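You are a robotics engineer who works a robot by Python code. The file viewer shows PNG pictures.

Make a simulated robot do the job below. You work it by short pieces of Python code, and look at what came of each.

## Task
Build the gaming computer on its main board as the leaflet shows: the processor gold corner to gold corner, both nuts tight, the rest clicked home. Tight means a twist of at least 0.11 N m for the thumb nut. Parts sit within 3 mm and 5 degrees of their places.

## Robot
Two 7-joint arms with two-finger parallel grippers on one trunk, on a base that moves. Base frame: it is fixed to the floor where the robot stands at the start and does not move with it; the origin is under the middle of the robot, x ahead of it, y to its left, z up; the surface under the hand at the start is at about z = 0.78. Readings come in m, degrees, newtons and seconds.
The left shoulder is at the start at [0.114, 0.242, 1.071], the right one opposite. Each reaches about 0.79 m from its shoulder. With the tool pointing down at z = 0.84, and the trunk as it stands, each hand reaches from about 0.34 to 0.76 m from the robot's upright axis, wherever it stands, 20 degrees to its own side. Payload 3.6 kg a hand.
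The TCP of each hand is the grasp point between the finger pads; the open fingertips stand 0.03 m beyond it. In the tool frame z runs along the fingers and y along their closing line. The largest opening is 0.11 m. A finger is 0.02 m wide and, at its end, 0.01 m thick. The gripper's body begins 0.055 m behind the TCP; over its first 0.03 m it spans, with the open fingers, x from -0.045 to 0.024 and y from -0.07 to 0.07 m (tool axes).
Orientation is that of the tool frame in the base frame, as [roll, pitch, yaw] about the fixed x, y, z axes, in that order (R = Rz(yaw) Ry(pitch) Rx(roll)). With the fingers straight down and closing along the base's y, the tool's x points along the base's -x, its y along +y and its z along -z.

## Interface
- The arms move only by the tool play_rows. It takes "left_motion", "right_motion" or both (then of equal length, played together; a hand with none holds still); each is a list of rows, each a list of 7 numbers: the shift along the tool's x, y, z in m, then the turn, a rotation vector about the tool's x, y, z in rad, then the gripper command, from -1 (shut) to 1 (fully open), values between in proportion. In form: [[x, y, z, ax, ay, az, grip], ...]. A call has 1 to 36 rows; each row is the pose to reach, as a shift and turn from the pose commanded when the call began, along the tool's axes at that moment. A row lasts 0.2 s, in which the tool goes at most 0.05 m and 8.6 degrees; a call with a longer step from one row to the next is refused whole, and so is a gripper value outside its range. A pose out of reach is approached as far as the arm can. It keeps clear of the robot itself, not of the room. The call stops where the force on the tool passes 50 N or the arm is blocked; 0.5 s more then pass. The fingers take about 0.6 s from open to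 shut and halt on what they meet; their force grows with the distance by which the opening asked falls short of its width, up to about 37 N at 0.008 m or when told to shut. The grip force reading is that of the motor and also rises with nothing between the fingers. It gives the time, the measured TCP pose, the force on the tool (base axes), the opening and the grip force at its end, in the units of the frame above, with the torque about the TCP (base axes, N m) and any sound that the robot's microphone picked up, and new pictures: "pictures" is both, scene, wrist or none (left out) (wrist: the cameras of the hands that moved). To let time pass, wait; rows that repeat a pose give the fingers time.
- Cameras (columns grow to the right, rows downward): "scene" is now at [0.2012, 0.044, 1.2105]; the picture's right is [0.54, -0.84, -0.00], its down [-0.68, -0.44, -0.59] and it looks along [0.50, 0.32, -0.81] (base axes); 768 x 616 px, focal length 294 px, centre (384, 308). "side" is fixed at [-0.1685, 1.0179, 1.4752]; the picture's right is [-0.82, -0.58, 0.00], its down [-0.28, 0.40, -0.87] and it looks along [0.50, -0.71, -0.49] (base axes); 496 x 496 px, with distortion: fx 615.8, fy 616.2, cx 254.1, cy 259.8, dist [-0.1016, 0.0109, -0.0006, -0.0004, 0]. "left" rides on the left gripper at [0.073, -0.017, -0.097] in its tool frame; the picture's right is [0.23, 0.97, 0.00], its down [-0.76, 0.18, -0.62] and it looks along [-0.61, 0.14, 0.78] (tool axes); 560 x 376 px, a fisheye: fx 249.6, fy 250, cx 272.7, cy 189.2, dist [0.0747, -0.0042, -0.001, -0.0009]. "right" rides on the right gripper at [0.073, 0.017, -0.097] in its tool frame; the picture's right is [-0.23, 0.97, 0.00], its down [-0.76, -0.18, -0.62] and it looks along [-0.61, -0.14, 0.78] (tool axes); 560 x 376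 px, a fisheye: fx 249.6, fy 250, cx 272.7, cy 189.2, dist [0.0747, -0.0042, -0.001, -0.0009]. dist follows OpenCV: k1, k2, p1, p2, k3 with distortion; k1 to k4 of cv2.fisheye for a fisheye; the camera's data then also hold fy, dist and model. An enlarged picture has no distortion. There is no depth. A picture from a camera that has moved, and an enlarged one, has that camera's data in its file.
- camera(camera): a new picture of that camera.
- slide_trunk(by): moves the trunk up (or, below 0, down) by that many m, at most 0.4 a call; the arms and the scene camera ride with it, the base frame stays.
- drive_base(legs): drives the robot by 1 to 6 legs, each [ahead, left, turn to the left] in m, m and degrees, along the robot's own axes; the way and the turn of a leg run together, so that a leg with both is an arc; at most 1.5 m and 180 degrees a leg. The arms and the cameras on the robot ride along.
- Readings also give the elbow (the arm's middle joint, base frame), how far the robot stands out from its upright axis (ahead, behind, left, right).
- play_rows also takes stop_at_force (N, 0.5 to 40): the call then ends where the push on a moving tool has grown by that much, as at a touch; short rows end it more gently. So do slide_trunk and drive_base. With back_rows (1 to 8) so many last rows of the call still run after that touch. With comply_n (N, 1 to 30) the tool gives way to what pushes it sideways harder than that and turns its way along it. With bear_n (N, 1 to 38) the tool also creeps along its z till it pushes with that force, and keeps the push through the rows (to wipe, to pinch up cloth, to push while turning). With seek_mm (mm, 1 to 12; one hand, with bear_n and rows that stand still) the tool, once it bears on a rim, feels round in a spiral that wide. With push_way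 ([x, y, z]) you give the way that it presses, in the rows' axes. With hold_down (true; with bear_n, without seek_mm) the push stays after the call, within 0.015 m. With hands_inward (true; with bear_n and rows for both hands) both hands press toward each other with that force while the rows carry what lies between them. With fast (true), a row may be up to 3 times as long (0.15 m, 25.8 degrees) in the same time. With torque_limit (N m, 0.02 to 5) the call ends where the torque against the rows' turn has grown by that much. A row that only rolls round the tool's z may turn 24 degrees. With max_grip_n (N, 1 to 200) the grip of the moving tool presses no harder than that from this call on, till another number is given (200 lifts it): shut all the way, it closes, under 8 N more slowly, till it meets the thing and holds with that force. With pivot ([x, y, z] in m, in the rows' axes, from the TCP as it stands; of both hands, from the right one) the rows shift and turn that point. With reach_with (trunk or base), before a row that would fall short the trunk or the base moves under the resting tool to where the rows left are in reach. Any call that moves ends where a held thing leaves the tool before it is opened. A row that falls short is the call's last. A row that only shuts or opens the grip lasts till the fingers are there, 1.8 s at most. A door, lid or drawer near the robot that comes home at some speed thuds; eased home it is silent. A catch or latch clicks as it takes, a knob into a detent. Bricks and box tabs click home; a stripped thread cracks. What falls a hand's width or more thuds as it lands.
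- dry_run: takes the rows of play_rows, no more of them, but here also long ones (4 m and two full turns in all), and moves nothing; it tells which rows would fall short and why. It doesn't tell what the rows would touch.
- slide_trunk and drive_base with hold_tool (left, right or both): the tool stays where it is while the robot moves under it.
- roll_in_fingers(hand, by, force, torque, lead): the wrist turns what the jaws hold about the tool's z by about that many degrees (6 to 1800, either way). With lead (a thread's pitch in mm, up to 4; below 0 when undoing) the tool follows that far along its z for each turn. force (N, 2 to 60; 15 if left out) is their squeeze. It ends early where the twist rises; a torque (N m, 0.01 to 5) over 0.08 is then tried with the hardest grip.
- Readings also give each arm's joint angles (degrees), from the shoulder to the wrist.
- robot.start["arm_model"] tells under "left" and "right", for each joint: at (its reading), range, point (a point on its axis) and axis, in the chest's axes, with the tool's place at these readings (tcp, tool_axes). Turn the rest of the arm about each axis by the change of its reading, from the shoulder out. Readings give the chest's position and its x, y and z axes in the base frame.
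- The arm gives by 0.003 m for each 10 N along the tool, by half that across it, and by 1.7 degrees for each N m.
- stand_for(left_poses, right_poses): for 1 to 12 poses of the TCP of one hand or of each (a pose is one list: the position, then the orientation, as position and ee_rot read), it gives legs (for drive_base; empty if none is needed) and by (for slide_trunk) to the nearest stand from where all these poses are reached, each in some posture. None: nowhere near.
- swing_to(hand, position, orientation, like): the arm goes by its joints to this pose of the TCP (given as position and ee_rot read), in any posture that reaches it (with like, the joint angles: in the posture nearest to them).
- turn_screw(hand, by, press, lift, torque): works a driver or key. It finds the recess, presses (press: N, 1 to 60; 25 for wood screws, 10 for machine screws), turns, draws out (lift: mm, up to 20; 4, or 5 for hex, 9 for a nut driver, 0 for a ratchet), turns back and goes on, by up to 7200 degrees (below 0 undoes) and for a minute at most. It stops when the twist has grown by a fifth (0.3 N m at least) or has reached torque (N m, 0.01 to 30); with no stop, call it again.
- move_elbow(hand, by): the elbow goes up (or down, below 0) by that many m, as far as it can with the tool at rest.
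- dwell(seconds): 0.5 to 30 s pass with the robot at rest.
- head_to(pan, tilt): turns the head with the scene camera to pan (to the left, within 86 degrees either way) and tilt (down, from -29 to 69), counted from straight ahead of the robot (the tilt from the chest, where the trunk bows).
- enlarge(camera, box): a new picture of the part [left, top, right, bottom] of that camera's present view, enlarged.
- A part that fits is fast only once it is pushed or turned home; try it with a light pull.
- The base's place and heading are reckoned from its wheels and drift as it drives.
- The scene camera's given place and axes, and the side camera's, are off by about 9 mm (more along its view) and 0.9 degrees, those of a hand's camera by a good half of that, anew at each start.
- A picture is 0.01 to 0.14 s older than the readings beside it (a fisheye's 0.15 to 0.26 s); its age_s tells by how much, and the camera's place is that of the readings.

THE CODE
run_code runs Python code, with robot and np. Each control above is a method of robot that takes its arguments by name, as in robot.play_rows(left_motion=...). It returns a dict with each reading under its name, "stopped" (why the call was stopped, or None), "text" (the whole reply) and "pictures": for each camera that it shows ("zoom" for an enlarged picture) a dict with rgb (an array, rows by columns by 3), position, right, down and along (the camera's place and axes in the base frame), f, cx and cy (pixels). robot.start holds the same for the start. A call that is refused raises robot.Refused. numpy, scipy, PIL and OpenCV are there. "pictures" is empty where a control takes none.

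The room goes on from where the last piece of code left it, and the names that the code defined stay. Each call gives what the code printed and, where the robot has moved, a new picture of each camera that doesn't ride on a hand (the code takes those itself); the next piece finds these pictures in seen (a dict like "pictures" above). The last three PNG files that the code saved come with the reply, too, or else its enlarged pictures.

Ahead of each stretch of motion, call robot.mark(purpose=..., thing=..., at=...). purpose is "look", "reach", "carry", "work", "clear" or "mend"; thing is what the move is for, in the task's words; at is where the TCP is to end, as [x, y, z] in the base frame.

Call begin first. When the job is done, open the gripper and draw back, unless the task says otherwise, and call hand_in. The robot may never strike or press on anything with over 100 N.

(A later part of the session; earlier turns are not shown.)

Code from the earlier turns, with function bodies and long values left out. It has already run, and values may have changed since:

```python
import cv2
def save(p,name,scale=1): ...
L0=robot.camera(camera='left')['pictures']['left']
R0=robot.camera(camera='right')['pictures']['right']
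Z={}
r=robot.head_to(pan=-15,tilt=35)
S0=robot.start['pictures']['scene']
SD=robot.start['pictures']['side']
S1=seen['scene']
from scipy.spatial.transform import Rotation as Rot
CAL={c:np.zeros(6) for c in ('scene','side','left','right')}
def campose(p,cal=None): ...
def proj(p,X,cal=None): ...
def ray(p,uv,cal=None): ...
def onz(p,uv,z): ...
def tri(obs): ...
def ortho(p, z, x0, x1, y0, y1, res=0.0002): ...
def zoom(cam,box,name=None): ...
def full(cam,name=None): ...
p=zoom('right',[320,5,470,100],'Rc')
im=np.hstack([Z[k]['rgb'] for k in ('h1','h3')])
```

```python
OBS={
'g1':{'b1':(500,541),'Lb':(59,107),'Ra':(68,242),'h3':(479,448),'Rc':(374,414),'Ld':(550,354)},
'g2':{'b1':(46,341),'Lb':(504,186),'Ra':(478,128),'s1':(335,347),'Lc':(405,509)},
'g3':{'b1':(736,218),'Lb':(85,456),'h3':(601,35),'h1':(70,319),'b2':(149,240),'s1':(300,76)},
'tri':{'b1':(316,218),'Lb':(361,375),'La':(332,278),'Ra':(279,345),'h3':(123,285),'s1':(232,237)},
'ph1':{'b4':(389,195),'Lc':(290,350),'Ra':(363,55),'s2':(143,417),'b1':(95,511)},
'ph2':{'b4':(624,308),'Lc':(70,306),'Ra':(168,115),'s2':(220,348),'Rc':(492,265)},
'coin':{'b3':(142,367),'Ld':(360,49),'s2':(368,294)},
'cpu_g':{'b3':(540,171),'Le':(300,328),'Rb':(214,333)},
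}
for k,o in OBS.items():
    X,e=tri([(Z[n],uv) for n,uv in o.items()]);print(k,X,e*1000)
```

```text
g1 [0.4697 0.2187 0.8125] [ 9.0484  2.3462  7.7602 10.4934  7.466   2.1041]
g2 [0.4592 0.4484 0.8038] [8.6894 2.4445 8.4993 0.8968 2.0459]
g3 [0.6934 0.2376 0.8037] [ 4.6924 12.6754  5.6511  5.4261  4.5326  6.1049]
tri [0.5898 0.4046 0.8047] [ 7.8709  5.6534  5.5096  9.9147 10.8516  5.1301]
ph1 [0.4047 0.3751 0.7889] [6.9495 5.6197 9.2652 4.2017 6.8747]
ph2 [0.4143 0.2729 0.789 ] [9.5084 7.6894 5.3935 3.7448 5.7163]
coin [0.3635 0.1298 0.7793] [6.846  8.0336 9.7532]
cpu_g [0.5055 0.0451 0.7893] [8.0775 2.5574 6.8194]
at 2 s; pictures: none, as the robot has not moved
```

```python
from scipy.optimize import least_squares
from scipy.sparse import lil_matrix
CAMS=['scene','side','left','right']
PRI={'scene':[.004,.004,.007]+[np.radians(.55)]*3,'side':[.004,.004,.007]+[np.radians(.55)]*3,'left':[.0025,.0025,.004]+[np.radians(.33)]*3,'right':[.0025,.0025,.004]+[np.radians(.33)]*3}
def posekey(p): return (p['cam'],)+tuple(np.round(p['position'],4))+tuple(np.round(p['along'],4))
PERT={}
def campose(p,cal=None):
    R=np.array([p['right'],p['down'],p['along']],float).T
    U,_,Vt=np.linalg.svd(R);R=U@Vt
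    c=(CAL[p['cam']]+PERT.get(posekey(p),0)) if cal is None else cal
    return np.array(p['position'],float)+R@c[:3], R@Rot.from_rotvec(c[3:]).as_matrix()
PTS={};PLANE=set();ZB=[0.803];SIG={}
def BA(ps=0.0003,rs=0.03,verbose=True):
    names=[k for k in OBS if len(OBS[k])>=2]
    for k in names:
        if k not in PTS: PTS[k]=tri([(Z[n],uv) for n,uv in OBS[k].items()])[0]
    pics={}
    for i,k in enumerate(names):
        for n,uv in OBS[k].items(): pics.setdefault(n,[]).append((i,uv[0],uv[1],SIG.get(k,1.0)))
    pics={n:np.array(v) for n,v in pics.items()}
    keys=sorted({posekey(Z[n]) for n in pics});ki={k:i for i,k in enumerate(keys)}
    pl=np.array([k in PLANE for k in names]);nk=len(keys);o1=25;o2=o1+6*nk
    pk={n:ki[posekey(Z[n])] for n in pics}
    x0=np.concatenate([CAL[c] for c in CAMS]+[ZB]+[PERT.get(k,np.zeros(6)) for k in keys]+[PTS[k] for k in names])
    ws=np.tile([ps]*3+[np.radians(rs)]*3,nk);pw=np.concatenate([PRI[c] for c in CAMS])
    def res(x,split=False):
        P=x[o2:].reshape(-1,3);out=[]
        for n,a in pics.items():
            ci=CAMS.index(Z[n]['cam']);c=x[6*ci:6*ci+6]+x[o1+6*pk[n]:o1+6*pk[n]+6]
            out.append(((proj(Z[n],P[a[:,0].astype(int)],c)-a[:,1:3])/a[:,3:4]).ravel())
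        if split: return out
        out+= [x[:24]/pw,x[o1:o2]/ws,(P[pl,2]-x[24])/0.0001]
        return np.concatenate(out)
    m=len(res(x0));S=lil_matrix((m,len(x0)),dtype=int);row=0
    for n,a in pics.items():
        ci=CAMS.index(Z[n]['cam']);L=2*len(a)
        S[row:row+L,6*ci:6*ci+6]=1;S[row:row+L,o1+6*pk[n]:o1+6*pk[n]+6]=1
        for j,i in enumerate(a[:,0].astype(int)): S[row+2*j:row+2*j+2,o2+3*i:o2+3*i+3]=1
        row+=L
    for j in range(24): S[row+j,j]=1
    row+=24
    for j in range(6*nk): S[row+j,o1+j]=1
    row+=6*nk
    for j,i in enumerate(np.where(pl)[0]): S[row+j,24]=1;S[row+j,o2+3*i+2]=1
    from scipy.optimize._numdiff import approx_derivative,group_columns
    from scipy.sparse import diags
    S=S.tocsr();g=group_columns(S);x=x0.copy();nobs=sum(2*len(a) for a in pics.values())
    for it in range(12):
        r_=res(x);J=approx_derivative(res,x,method='2-point',abs_step=1e-7,sparsity=(S,g))
        w=np.ones(m);w[:nobs]=1/(1+(r_[:nobs]/(2.0 if it>2 else 20))**2)
        H=(J.T@diags(w)@J).toarray()+np.eye(len(x))*1e-3;dx=-np.linalg.solve(H,J.T@(w*r_));x+=dx
        if np.abs(dx).max()<1e-6 and it>3: break
    C=np.linalg.inv(H);sd=np.sqrt(np.diag(C))
    for i,c in enumerate(CAMS): CAL[c]=x[6*i:6*i+6].copy()
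    ZB[0]=x[24]
    for k,i in ki.items(): PERT[k]=x[o1+6*i:o1+6*i+6].copy()
    for i,k in enumerate(names): PTS[k]=x[o2+3*i:o2+3*i+3].copy()
    if verbose:
        for i,c in enumerate(CAMS): print(c,np.round(CAL[c][:3]*1000,2),np.round(np.degrees(CAL[c][3:]),3),'sd',np.round(sd[6*i:6*i+3]*1000,2),np.round(np.degrees(sd[6*i+3:6*i+6]),3))
        print('zb',round(ZB[0],5),'sd',round(sd[24]*1000,2))
        print({n:(len(o)//2,round(float(np.sqrt(np.mean(o**2))),2)) for n,o in zip(pics,res(x,True))})
        for i,k in enumerate(names):
            if not k.startswith('k'): print(k,PTS[k],np.round(sd[o2+3*i:o2+3*i+3]*1000,2))
    return keys
PLANE|={'tri'}
keys=BA()
```

```text
scene [3.77 0.86 3.16] [0.972 0.434 0.003] sd [1.42 2.   1.82] [0.169 0.17  0.123]
side [  5.41  -1.43 -13.16] [0.761 0.388 0.458] sd [3.31 3.35 5.52] [0.175 0.18  0.253]
left [-2.15  0.11  2.5 ] [ 0.341 -0.373  0.041] sd [1.91 1.79 2.59] [0.23  0.224 0.149]
right [-0.91 -0.64 -5.6 ] [ 0.497 -0.303 -0.25 ] sd [1.4  1.78 2.58] [0.214 0.21  0.166]
zb 0.81576 sd 3.61
{'b1': (5, 0.59), 'Lb': (4, 0.63), 'Ra': (5, 0.45), 'h3': (3, 0.41), 'Rc': (2, 0.14), 'Ld': (2, 0.46), 's1': (3, 0.67), 'Lc': (3, 0.4), 'h1': (1, 0.78), 'b2': (1, 0.36), 'La': (1, 0.22), 'b4': (2, 0.32), 's2': (3, 0.58), 'b3': (2, 0.27), 'Le': (1, 0.15), 'Rb': (1, 0.28)}
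g1 [0.4683 0.2139 0.8171] [2.42 1.64 3.47]
g2 [0.4558 0.437  0.8165] [2.59 2.45 3.5 ]
g3 [0.6906 0.2263 0.8172] [3.78 2.04 3.8 ]
tri [0.585  0.3928 0.8158] [3.15 2.43 3.61]
ph1 [0.4036 0.3638 0.8027] [2.33 2.13 3.49]
ph2 [0.4092 0.2642 0.803 ] [2.24 1.76 3.49]
coin [0.3614 0.1257 0.7955] [2.02 1.32 3.72]
cpu_g [0.5022 0.0437 0.797 ] [2.64 1.43 3.85]
at 2 s; pictures: none, as the robot has not moved
```

```python
box=(0.44,0.72,0.19,0.47)
ims=[ortho(Z[n],ZB[0],*box,res=0.0004) for n in ('Lb','b1','h3','Ra','s1','La')]
save(np.vstack([np.hstack(ims[:3]),np.hstack(ims[3:])]),'a.png')
```

```text
at 2 s; pictures: none, as the robot has not moved
```

View /workdir/runs/start0/a.png

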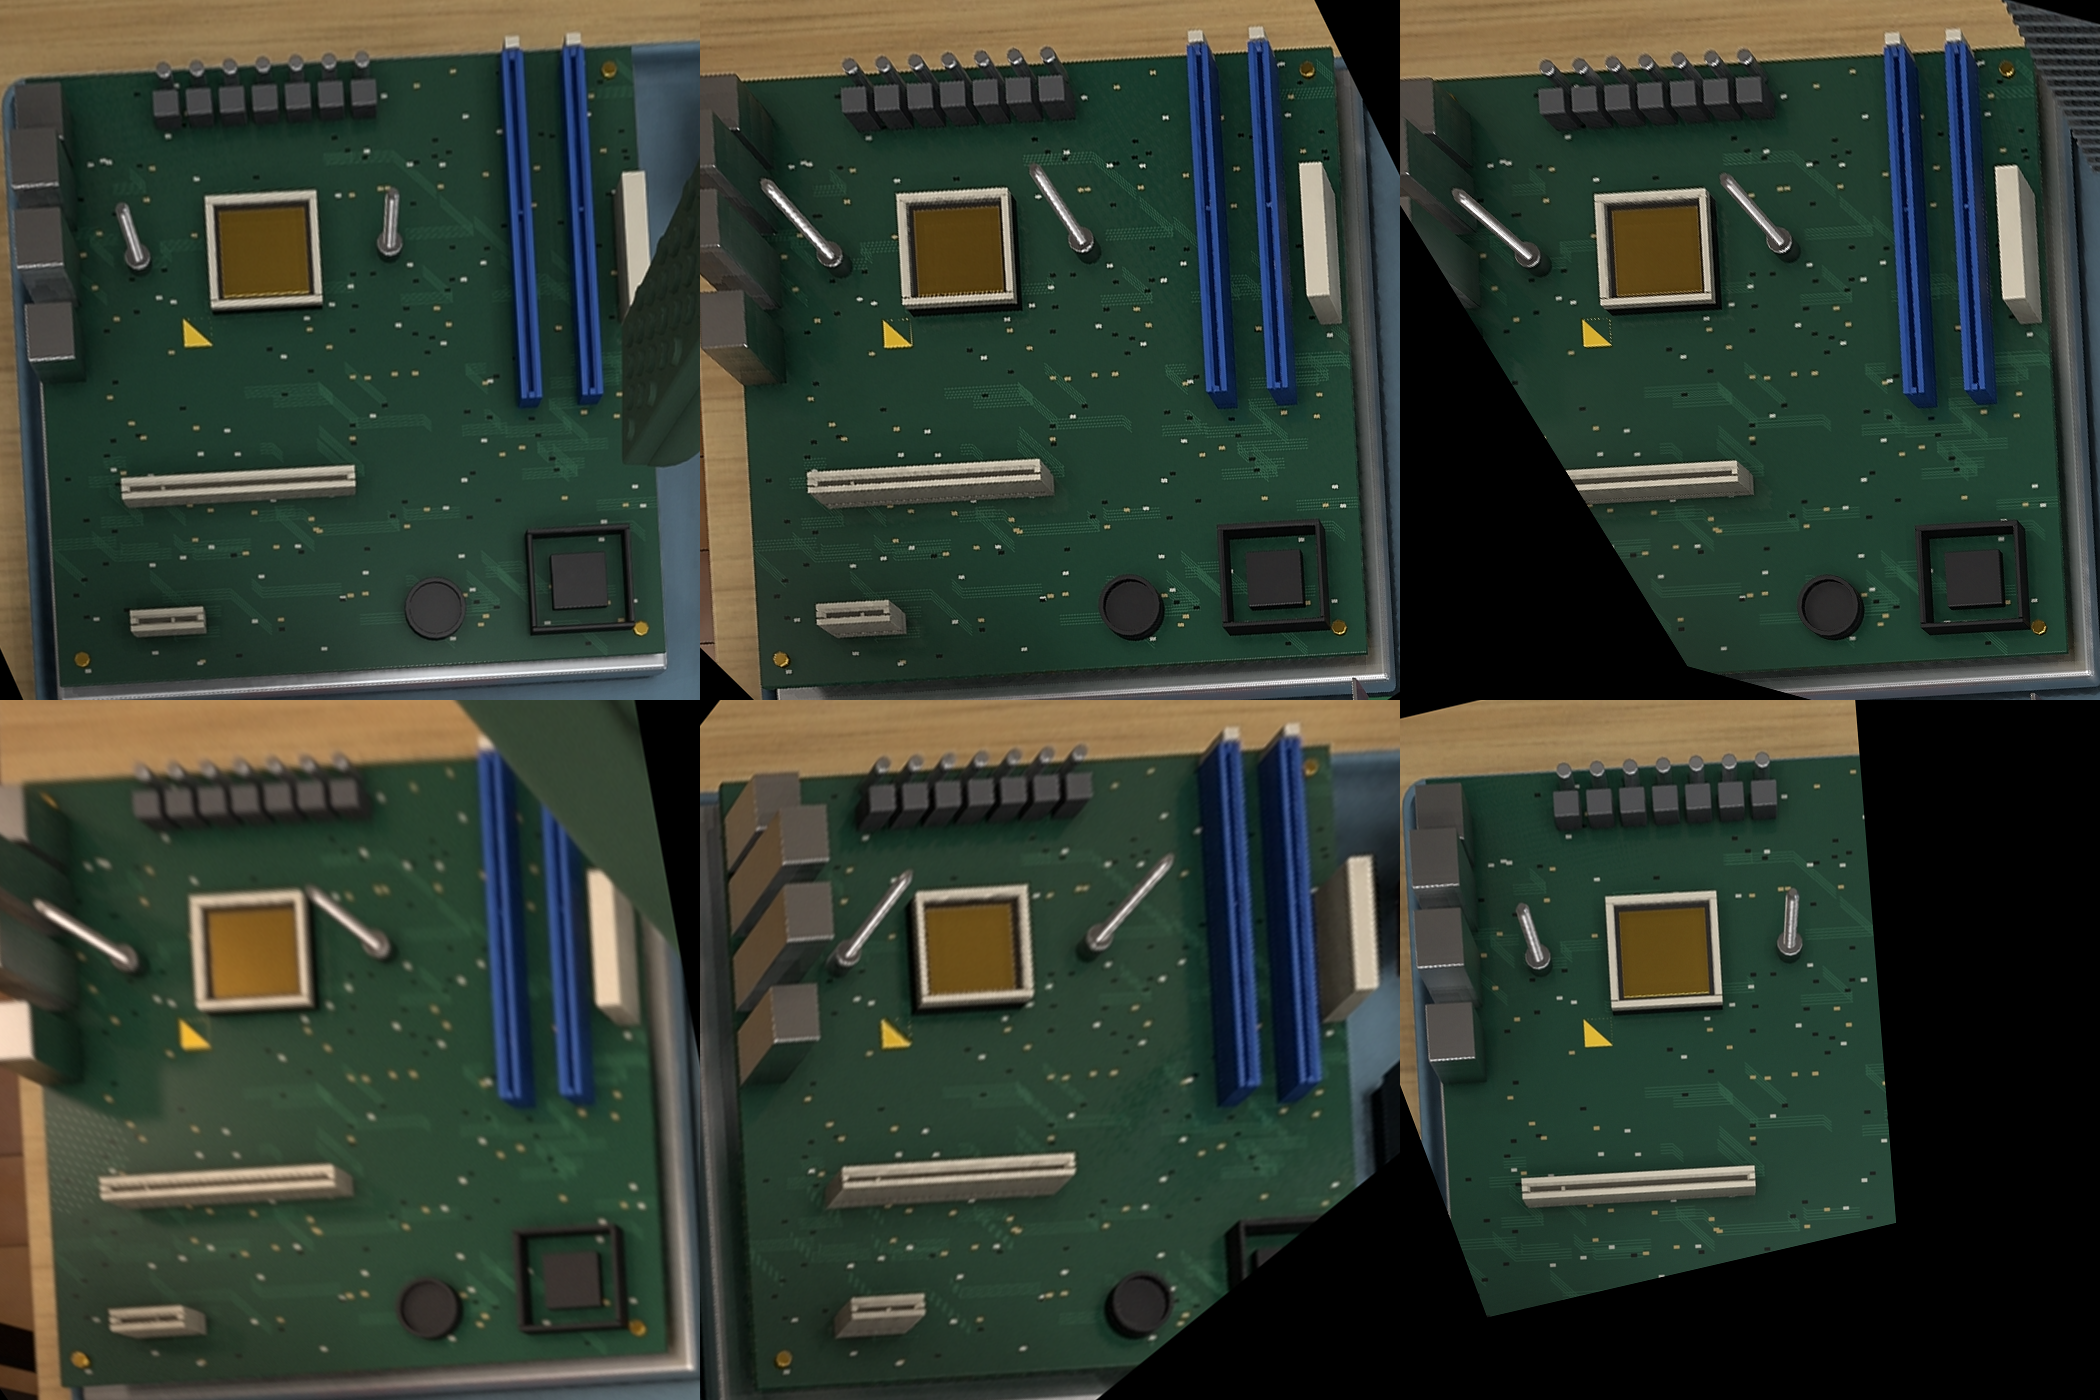

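```python
from scipy import ndimage as ndi
from scipy.spatial import cKDTree
BOX=(0.44,0.72,0.19,0.47)
def specks(p,res=0.00015):
    im=ortho(p,ZB[0],*BOX,res=res).astype(np.float32)
    R=cv2.GaussianBlur(im[...,0],(0,0),1.5)
    bg=cv2.medianBlur(np.clip(im[...,0],0,255).astype(np.uint8),41).astype(np.float32)
    bgG=cv2.medianBlur(np.clip(im[...,1],0,255).astype(np.uint8),41).astype(np.float32)
    d=R-bg
    lab,n=ndi.label(d>28);out=[]
    for i,s in enumerate(ndi.find_objects(lab)):
        h=(s[0].stop-s[0].start)*res;w=(s[1].stop-s[1].start)*res
        if not(0.0007<h<0.0032 and 0.0013<w<0.0038): continue
        r0,r1,c0,c1=s[0].start-7,s[0].stop+7,s[1].start-7,s[1].stop+7
        if r0<0 or c0<0 or r1>d.shape[0] or c1>d.shape[1]: continue
        sub=d[r0:r1,c0:c1];l=lab[r0:r1,c0:c1]
        if ((l>0)&(l!=i+1)).any(): continue
        ring=np.concatenate([im[r0,c0:c1],im[r1-1,c0:c1],im[r0:r1,c0],im[r0:r1,c1-1]])
        if np.mean((ring[:,1]>ring[:,0]*1.05)&(ring[:,1]>ring[:,2]))<0.93 or sub.max()<45: continue
        wt=np.clip(sub-0.35*sub.max(),0,0.3*sub.max());cy,cx=ndi.center_of_mass(wt)
        out.append([BOX[1]-(r0+cy+.5)*res,BOX[3]-(c0+cx+.5)*res,ZB[0]])
    return np.array(out).reshape(-1,3)
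KN=[0]
def add_specks(n,new=True,tol=0.0008,search=0.004):
    X=specks(Z[n])
    if len(X)==0: print(n,'no specks');return
    uv=proj(Z[n],X);ks=[k for k in PTS if k.startswith('k')];used=np.zeros(len(X),bool)
    if ks:
        P=np.array([PTS[k][:2] for k in ks]);T=cKDTree(P)
        dv=np.array([P[j]-x[:2] for x in X for j in T.query_ball_point(x[:2],search)]).reshape(-1,2)
        if len(dv)<2: print(n,'no match');return
        cnt=[(np.linalg.norm(dv-v,axis=1)<0.0005).sum() for v in dv];v=dv[np.argmax(cnt)];sh=dv[np.linalg.norm(dv-v,axis=1)<0.0005].mean(0)
        Y=X[:,:2]+sh
        for it in range(3):
            dd,ii=T.query(Y);ok=dd<tol
            if ok.sum()>=8:
                A=np.c_[X[:,:2],np.ones(len(X))];M=np.linalg.lstsq(A[ok],P[ii[ok]],rcond=None)[0];Y=A@M
        dd,ii=T.query(Y);ok=dd<tol*0.6
        for j in np.where(ok)[0]: OBS[ks[ii[j]]][n]=tuple(uv[j])
        used=dd<0.002
        print(n,len(X),'matched',ok.sum(),'shift mm',np.round(sh*1000,2))
        X=X.copy();X[:,:2]=Y
    if new:
        for j in np.where(~used)[0]:
            k='k%d'%KN[0];KN[0]+=1;OBS[k]={n:tuple(uv[j])};PTS[k]=X[j].copy();PLANE.add(k);SIG[k]=0.4
for n in ('Lb','La','b1','h3','Ra','s1','Lc','Rc','b4'): add_specks(n)
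keys=BA()
```

```text
La 63 matched 62 shift mm [0.11 0.1 ]
b1 89 matched 84 shift mm [0.36 0.05]
h3 78 matched 77 shift mm [ 0.02 -0.16]
Ra 45 matched 44 shift mm [ 0.3  -0.47]
s1 77 matched 76 shift mm [ 0.04 -0.64]
Lc 14 matched 14 shift mm [0.   0.01]
Rc 25 matched 25 shift mm [ 0.33 -0.62]
b4 18 matched 17 shift mm [ 0.23 -0.  ]
scene [4.14 2.1  3.61] [ 1.01   0.426 -0.01 ] sd [0.87 1.34 1.5 ] [0.048 0.094 0.083]
side [  6.62  -1.9  -12.69] [0.658 0.357 0.592] sd [2.38 2.27 4.54] [0.057 0.101 0.075]
left [-1.4  -0.45  3.43] [ 0.379 -0.424 -0.057] sd [1.54 1.36 2.01] [0.087 0.098 0.099]
right [-1.95  0.9  -6.78] [ 0.629 -0.478 -0.332] sd [0.96 1.15 1.99] [0.072 0.095 0.101]
zb 0.81407 sd 2.91
{'b1': (94, 0.16), 'Lb': (93, 0.29), 'Ra': (50, 0.24), 'h3': (80, 0.13), 'Rc': (27, 0.15), 'Ld': (2, 0.48), 's1': (79, 0.26), 'Lc': (17, 0.18), 'h1': (1, 0.58), 'b2': (1, 0.41), 'La': (63, 0.2), 'b4': (19, 0.17), 's2': (3, 0.49), 'b3': (2, 0.75), 'Le': (1, 0.22), 'Rb': (1, 0.87)}
g1 [0.4685 0.2138 0.8152] [1.77 1.31 2.94]
g2 [0.4557 0.437  0.815 ] [1.9  2.04 2.93]
g3 [0.6913 0.2264 0.8155] [2.79 1.61 2.96]
tri [0.5852 0.3929 0.8141] [2.36 1.97 2.91]
ph1 [0.4035 0.3638 0.8013] [1.65 1.75 2.98]
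ph2 [0.4092 0.2641 0.8013] [1.58 1.41 2.98]
coin [0.3614 0.1253 0.7937] [1.36 1.05 3.05]
cpu_g [0.503  0.0426 0.7946] [1.88 1.14 3.05]
at 2 s; pictures: none, as the robot has not moved
```

```python
zoom('side',[145,200,228,283],'s3');zoom('side',[175,315,258,398],'s4');zoom('side',[240,245,323,328],'s5');zoom('side',[65,275,148,358],'s6');zoom('side',[180,245,263,328],'s7');zoom('side',[120,262,203,345],'s8')
save(np.hstack([Z[k]['rgb'] for k in ('s3','s4')]),'a.png',2)
save(np.hstack([Z[k]['rgb'] for k in ('s5','s6')]),'b.png',2)
save(np.hstack([Z[k]['rgb'] for k in ('s7','s8')]),'c.png',2)
```

```text
at 2 s; pictures: a.png, b.png, c.png
```

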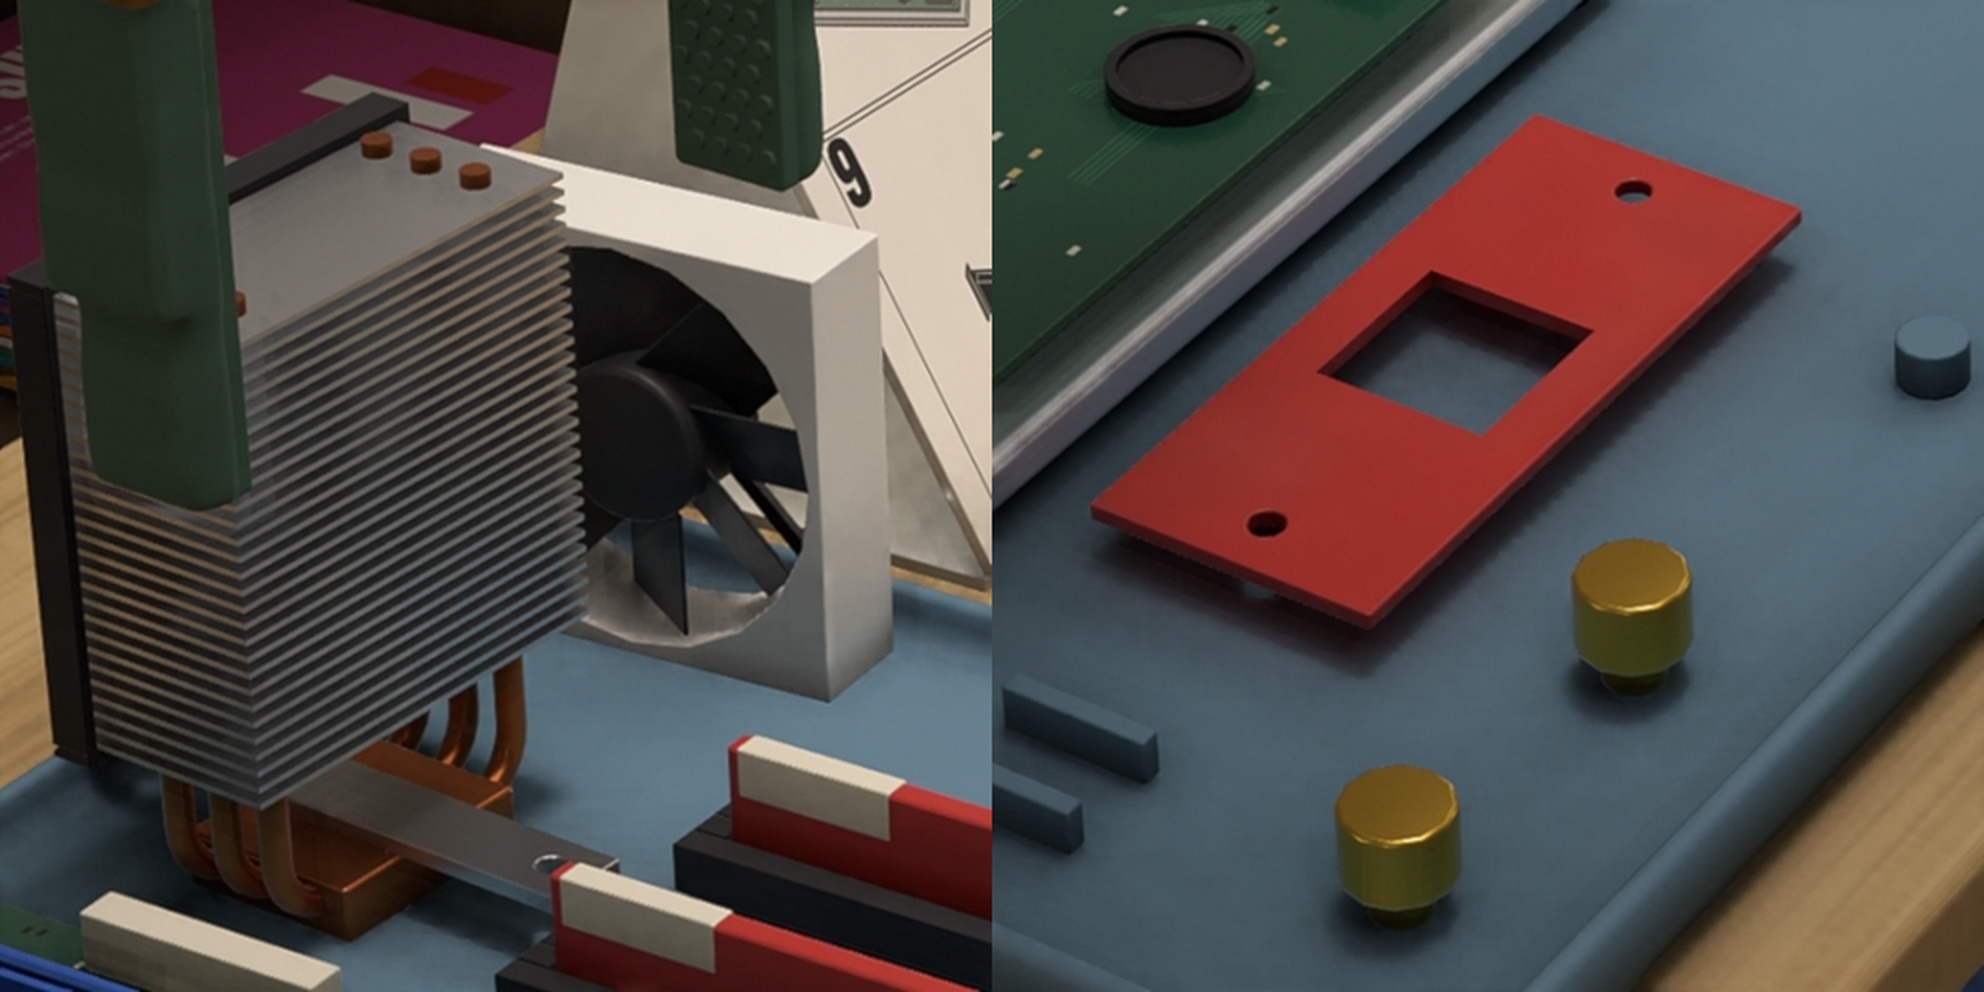

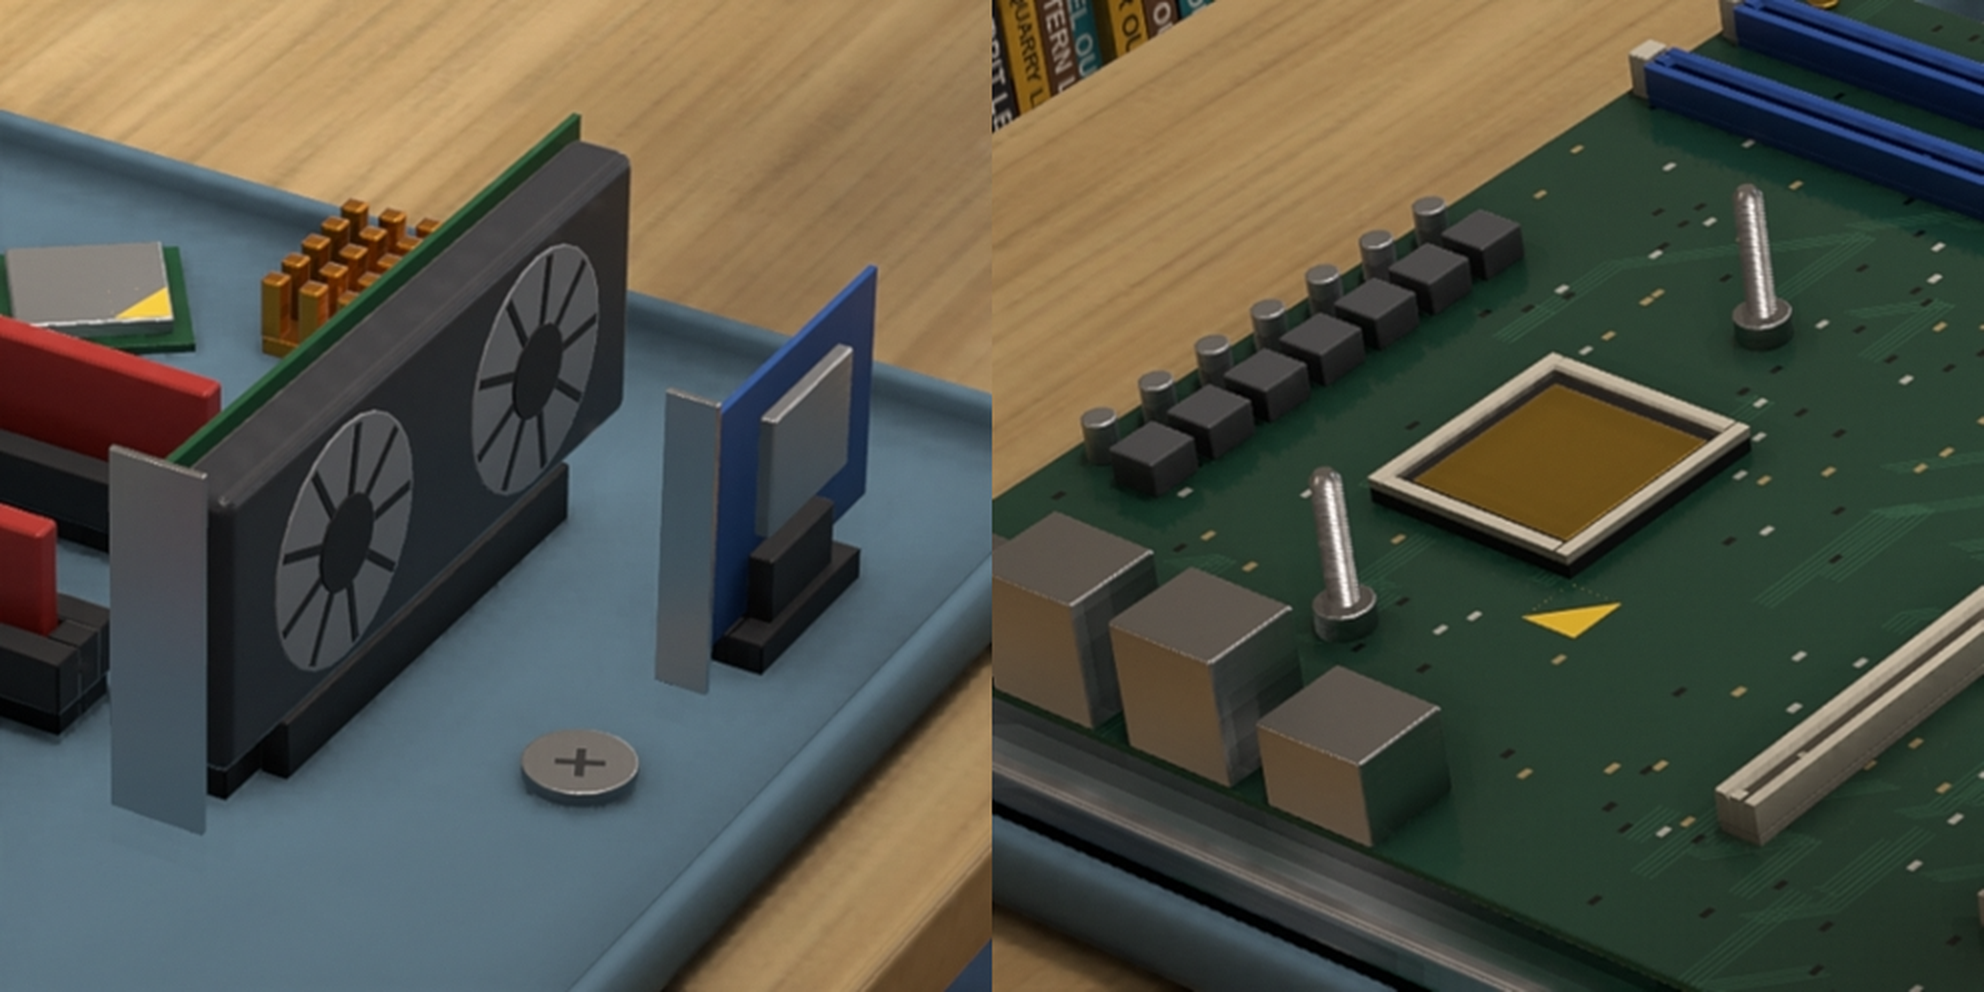

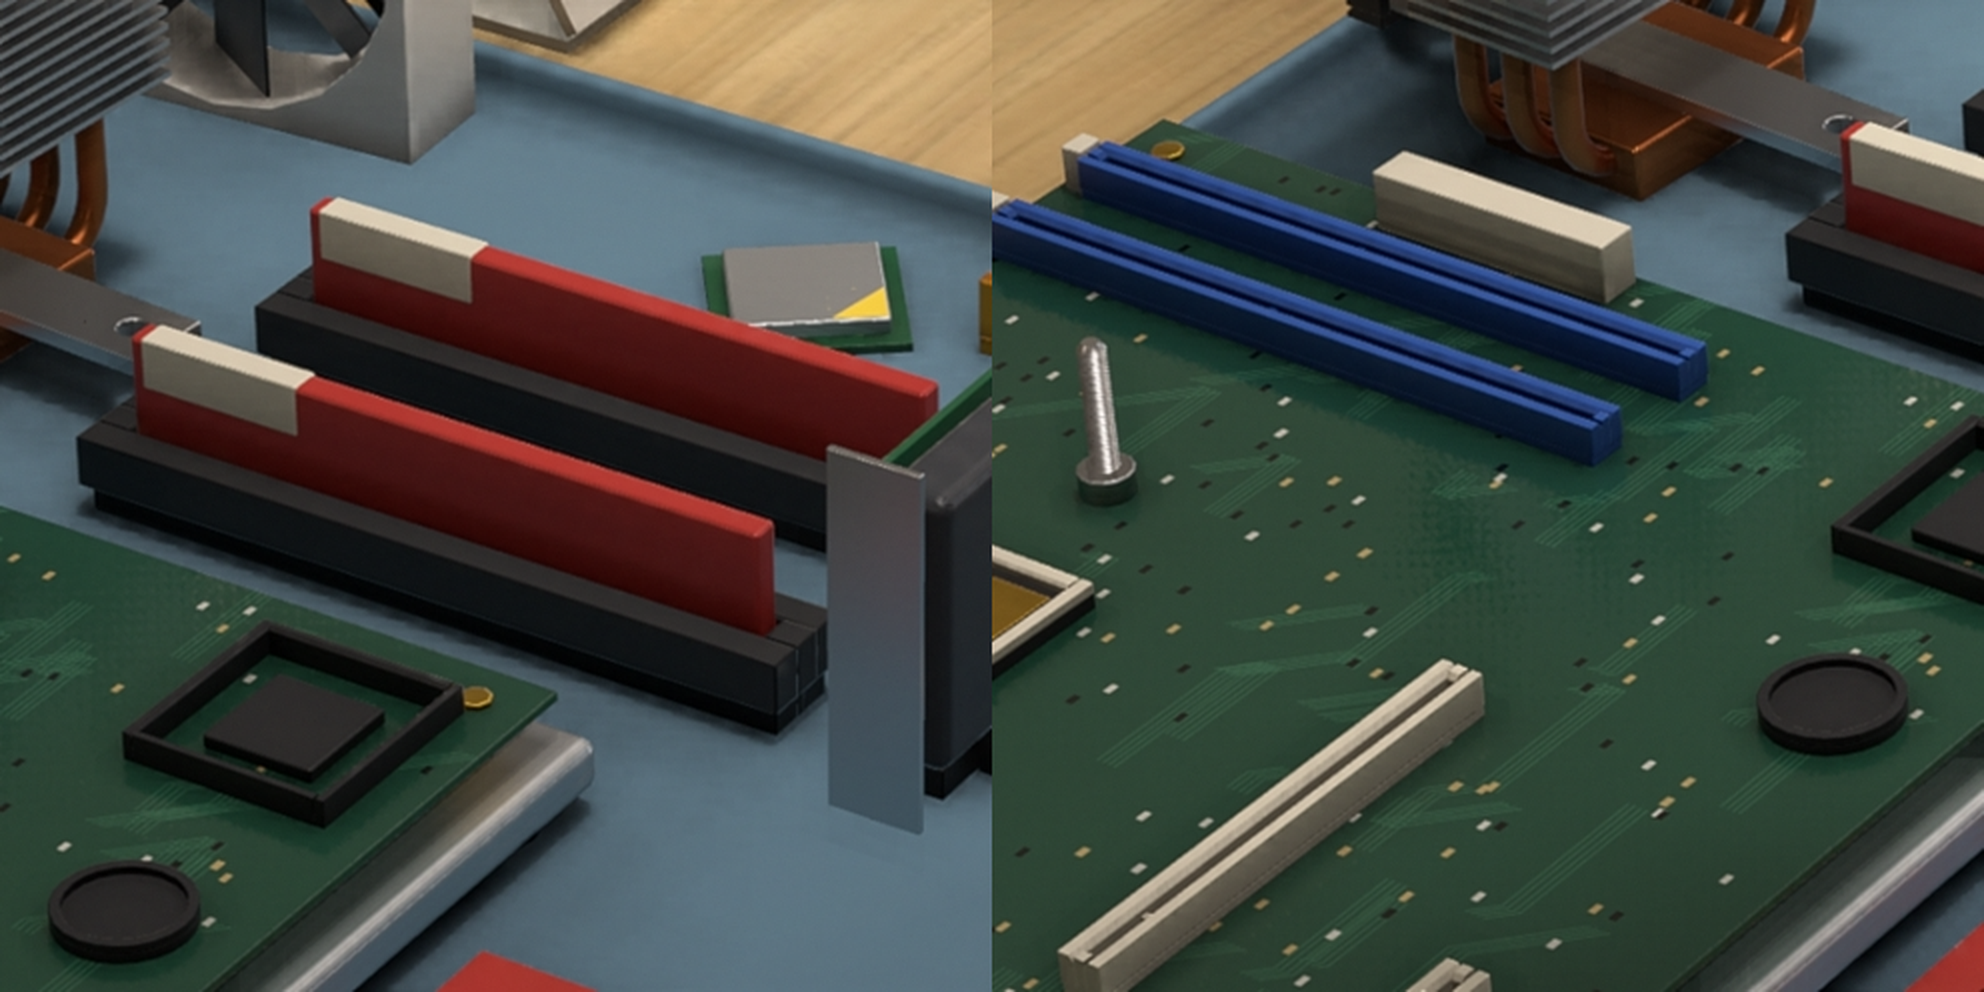

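```python
def A(x,y): return (x/2,y/2)
def B(x,y): return ((x-992)/2,y/2)
M={
'tw_nr':{'b2':(458,209),'h1':(334,160),'s3':A(563,174)},
'tw_nl':{'b2':(222,126),'h1':(46,202)},
'cap_nr':{'b2':(437,176),'h1':(296,141),'s3':A(474,172)},
'cap_fr':{'b2':(459,143),'h1':(306,100),'s3':A(376,142)},
'cap_nl':{'b2':(265,117),'h1':(93,172)},
'bar_h':{'b2':(242,438),'h1':(274,456),'s8':B(1841,124)},
'fr_top_fr':{'b2':(516,136),'h1':(357,71),'s3':A(392,92)},
'fin_b_nl':{'b2':(185,315),'h1':(137,378),'s3':A(260,810)},
'base_nl_b':{'s3':A(349,939),'b2':(217,401),'h1':(232,429)},
'base_nl_t':{'s3':A(346,888),'b2':(220,384),'h1':(226,412)},
'base_nr_t':{'s3':A(512,790),'b2':(322,423),'h1':(359,389)},
'fan_t_nl':{'b2':(560,375),'s3':A(811,283)},
'fan_t_nr':{'b2':(631,395),'h1':(577,222),'s3':A(877,235)},
'fan_t_fr':{'b2':(666,248),'h1':(548,84),'s3':A(486,144)},
'fan_b_nl':{'b2':(474,539),'h1':(553,398),'s3':A(829,701)},
'fan_b_nr':{'b2':(536,560),'h1':(613,380),'s3':A(893,650)},
'studL':{'b1':(309,119),'La':(372,402),'s6':B(1324,476),'h3':(66,203)},
'studR':{'b1':(495,185),'La':(85,363),'s6':B(1747,191),'h3':(334,144)},
'nut1':{'b4':(153,241),'Lc':(444,211),'s4':B(1397,802)},
'nut2':{'b4':(290,313),'Lc':(299,179),'s4':B(1631,574)},
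'pl_nl':{'b4':(319,236),'Lc':(324,288),'s4':B(1371,615)},
'pl_fl':{'b4':(415,139),'Lc':(301,414),'s4':B(1091,506)},
'pl_nr':{'b4':(605,377),'Lc':(49,232),'s4':B(1802,210)},
'pl_fr':{'b4':(691,269),'Lc':(47,366),'s4':B(1536,115)},
'gpu_pcb_tr':{'b3':(536,273),'s5':A(578,114),'Ld':(56,155),'Rb':(215,121)},
'gpu_br_t1':{'b3':(77,41),'s5':A(112,447),'Ld':(438,239)},
'gpu_br_t2':{'b3':(49,80),'s5':A(207,475),'Ld':(430,187)},
'gpu_br_b2':{'b3':(56,193),'s5':A(205,834),'Ld':(499,185)},
'wf_tr':{'b3':(455,469),'s5':A(875,265),'Rc':(32,287)},
'wf_br_t1':{'b3':(217,324),'s5':A(669,390),'Rc':(223,239)},
'wf_br_t2':{'b3':(201,351),'s5':A(720,404),'Rc':(224,212)},
'wf_br_b2':{'b3':(193,426),'s5':A(708,694)},
'ram1_n':{'b3':(200,84),'s7':A(765,524),'Ld':(433,290),'h3':(621,449)},
'ram2_n':{'b3':(344,149),'s7':A(929,386),'Ld':(319,270),'Rb':(462,143)},
'ram1_f':{'b2':(167,416),'s7':A(146,327),'h1':(169,495)},
'ram2_f':{'b2':(296,465),'s7':A(322,201),'h1':(335,453),'Ld':(380,511)},
}
MP={}
for k,o in M.items():
    X,e=tri([(Z[n],uv) for n,uv in o.items()]);MP[k]=X;print(k,X,np.round(e*1000,1))
```

```text
tw_nr [0.6336 0.0927 0.9214] [0.7 0.7 0.3]
tw_nl [0.6359 0.1844 0.9208] [0.1 0.1]
cap_nr [0.644  0.1053 0.9242] [0.1 0.2 0.1]
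cap_fr [0.6679 0.1052 0.9242] [0.4 0.3 0.1]
cap_nl [0.6471 0.1723 0.9223] [0.2 0.2]
bar_h [0.6064 0.1387 0.8061] [0.1 0.2 0.2]
fr_top_fr [0.679  0.0883 0.9261] [1.  0.7 0.8]
fin_b_nl [0.6356 0.184  0.8303] [0.5 0.6 0.6]
base_nl_b [0.6368 0.1619 0.7913] [0.1 0.7 0.6]
base_nl_t [0.6366 0.1616 0.8019] [0.4 0.7 0.3]
base_nr_t [0.6376 0.1137 0.8005] [0.2 1.4 1.3]
fan_t_nl [0.6205 0.0382 0.8816] [0. 0.]
fan_t_nr [0.6229 0.0144 0.8819] [0.4 0.4 0.1]
fan_t_fr [0.7131 0.0244 0.8819] [0.4 0.4 0.1]
fan_b_nl [0.6203 0.0384 0.7908] [0.3 0.2 0.1]
fan_b_nr [0.6234 0.0139 0.7905] [0.2 0.1 0.2]
studL [0.6137 0.4142 0.8429] [0.3 0.2 0.5 0.6]
studR [0.6196 0.3144 0.8426] [0.2 0.1 0.8 1. ]
nut1 [0.3414 0.4102 0.8092] [0.3 0.4 0.1]
nut2 [0.345  0.3503 0.8087] [0.5 0.5 0.2]
pl_nl [0.3772 0.3718 0.8008] [0.2 0.1 0.1]
pl_fl [0.4284 0.3756 0.8008] [0.5 0.6 0.3]
pl_nr [0.3845 0.2529 0.8006] [0.3 0.4 0.3]
pl_fr [0.4352 0.2558 0.8006] [0.2 0.1 0.3]
gpu_pcb_tr [0.4228 0.0307 0.8582] [0.5 0.3 0.5 0.4]
gpu_br_t1 [0.4156 0.1854 0.8678] [0.1 0.1 0.2]
gpu_br_t2 [0.3977 0.1844 0.868 ] [0.3 0.1 0.2]
gpu_br_b2 [0.3985 0.1846 0.7979] [0.4 0.3 0.4]
wf_tr [0.3629 0.0233 0.8417] [3.8 1.8 5.1]
wf_br_t1 [0.3605 0.1013 0.8556] [0.2 0.1 0.2]
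wf_br_t2 [0.3508 0.1007 0.8557] [0.4 0.1 0.4]
wf_br_b2 [0.3515 0.1005 0.7979] [0.2 0.2]
ram1_n [0.449  0.1572 0.8251] [0.9 1.8 2.7 1.2]
ram2_n [0.4528 0.1023 0.8244] [0.6 1.8 2.6 1.2]
ram1_f [0.5807 0.164  0.8265] [0.3 0.1 0.3]
ram2_f [0.5843 0.1099 0.826 ] [0.1 0.5 0.3 0.8]
at 2 s; pictures: none, as the robot has not moved
```

```python
zoom('scene',[215,120,495,400],'g1');zoom('side',[115,95,275,255],'g2')
def toolpose(r,h='left'):
    return np.array(r[h+'_position'],float),Rot.from_euler('xyz',r[h+'_ee_rot'],degrees=True).as_matrix()
def drawpts(p,X,col=(255,255,0),im=None,scale=1,lines=None):
    if im is None: im=cv2.resize(np.asarray(p['rgb']).astype(np.uint8),None,fx=scale,fy=scale,interpolation=cv2.INTER_CUBIC)
    uv=proj(p,np.asarray(X,float))*scale-.5
    if lines is None:
        for q in uv: cv2.circle(im,tuple(np.round(q*16).astype(int).tolist()),2*16,col,-1,cv2.LINE_AA,4)
    else:
        for a,b in lines: cv2.line(im,tuple(np.round(uv[a]*16).astype(int).tolist()),tuple(np.round(uv[b]*16).astype(int).tolist()),col,1,cv2.LINE_AA,4)
    return im
BL=[(0,1),(2,3),(4,5),(6,7),(0,2),(1,3),(4,6),(5,7),(0,4),(1,5),(2,6),(3,7)]
def boxpts(x,y,z): return np.array([[a,b,c] for a in x for b in y for c in z],float)
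def drawtool(p,P,R,boxes,scale=2,im=None):
    for b in boxes: im=drawpts(p,P+boxpts(*b)@R.T,im=im,scale=scale,lines=BL)
    return im
gb=[((-.045,.024),(-.07,.07),(-.085,-.055)),((-.01,.01),(.055,.065),(-.0,.03)),((-.01,.01),(-.065,-.055),(0,.03))]
save(drawtool(Z['g1'],*toolpose(r,'right'),gb),'a.png');save(drawtool(Z['g2'],*toolpose(r,'left'),gb,scale=3),'b.png')
```

```text
at 2 s; pictures: a.png, b.png
```

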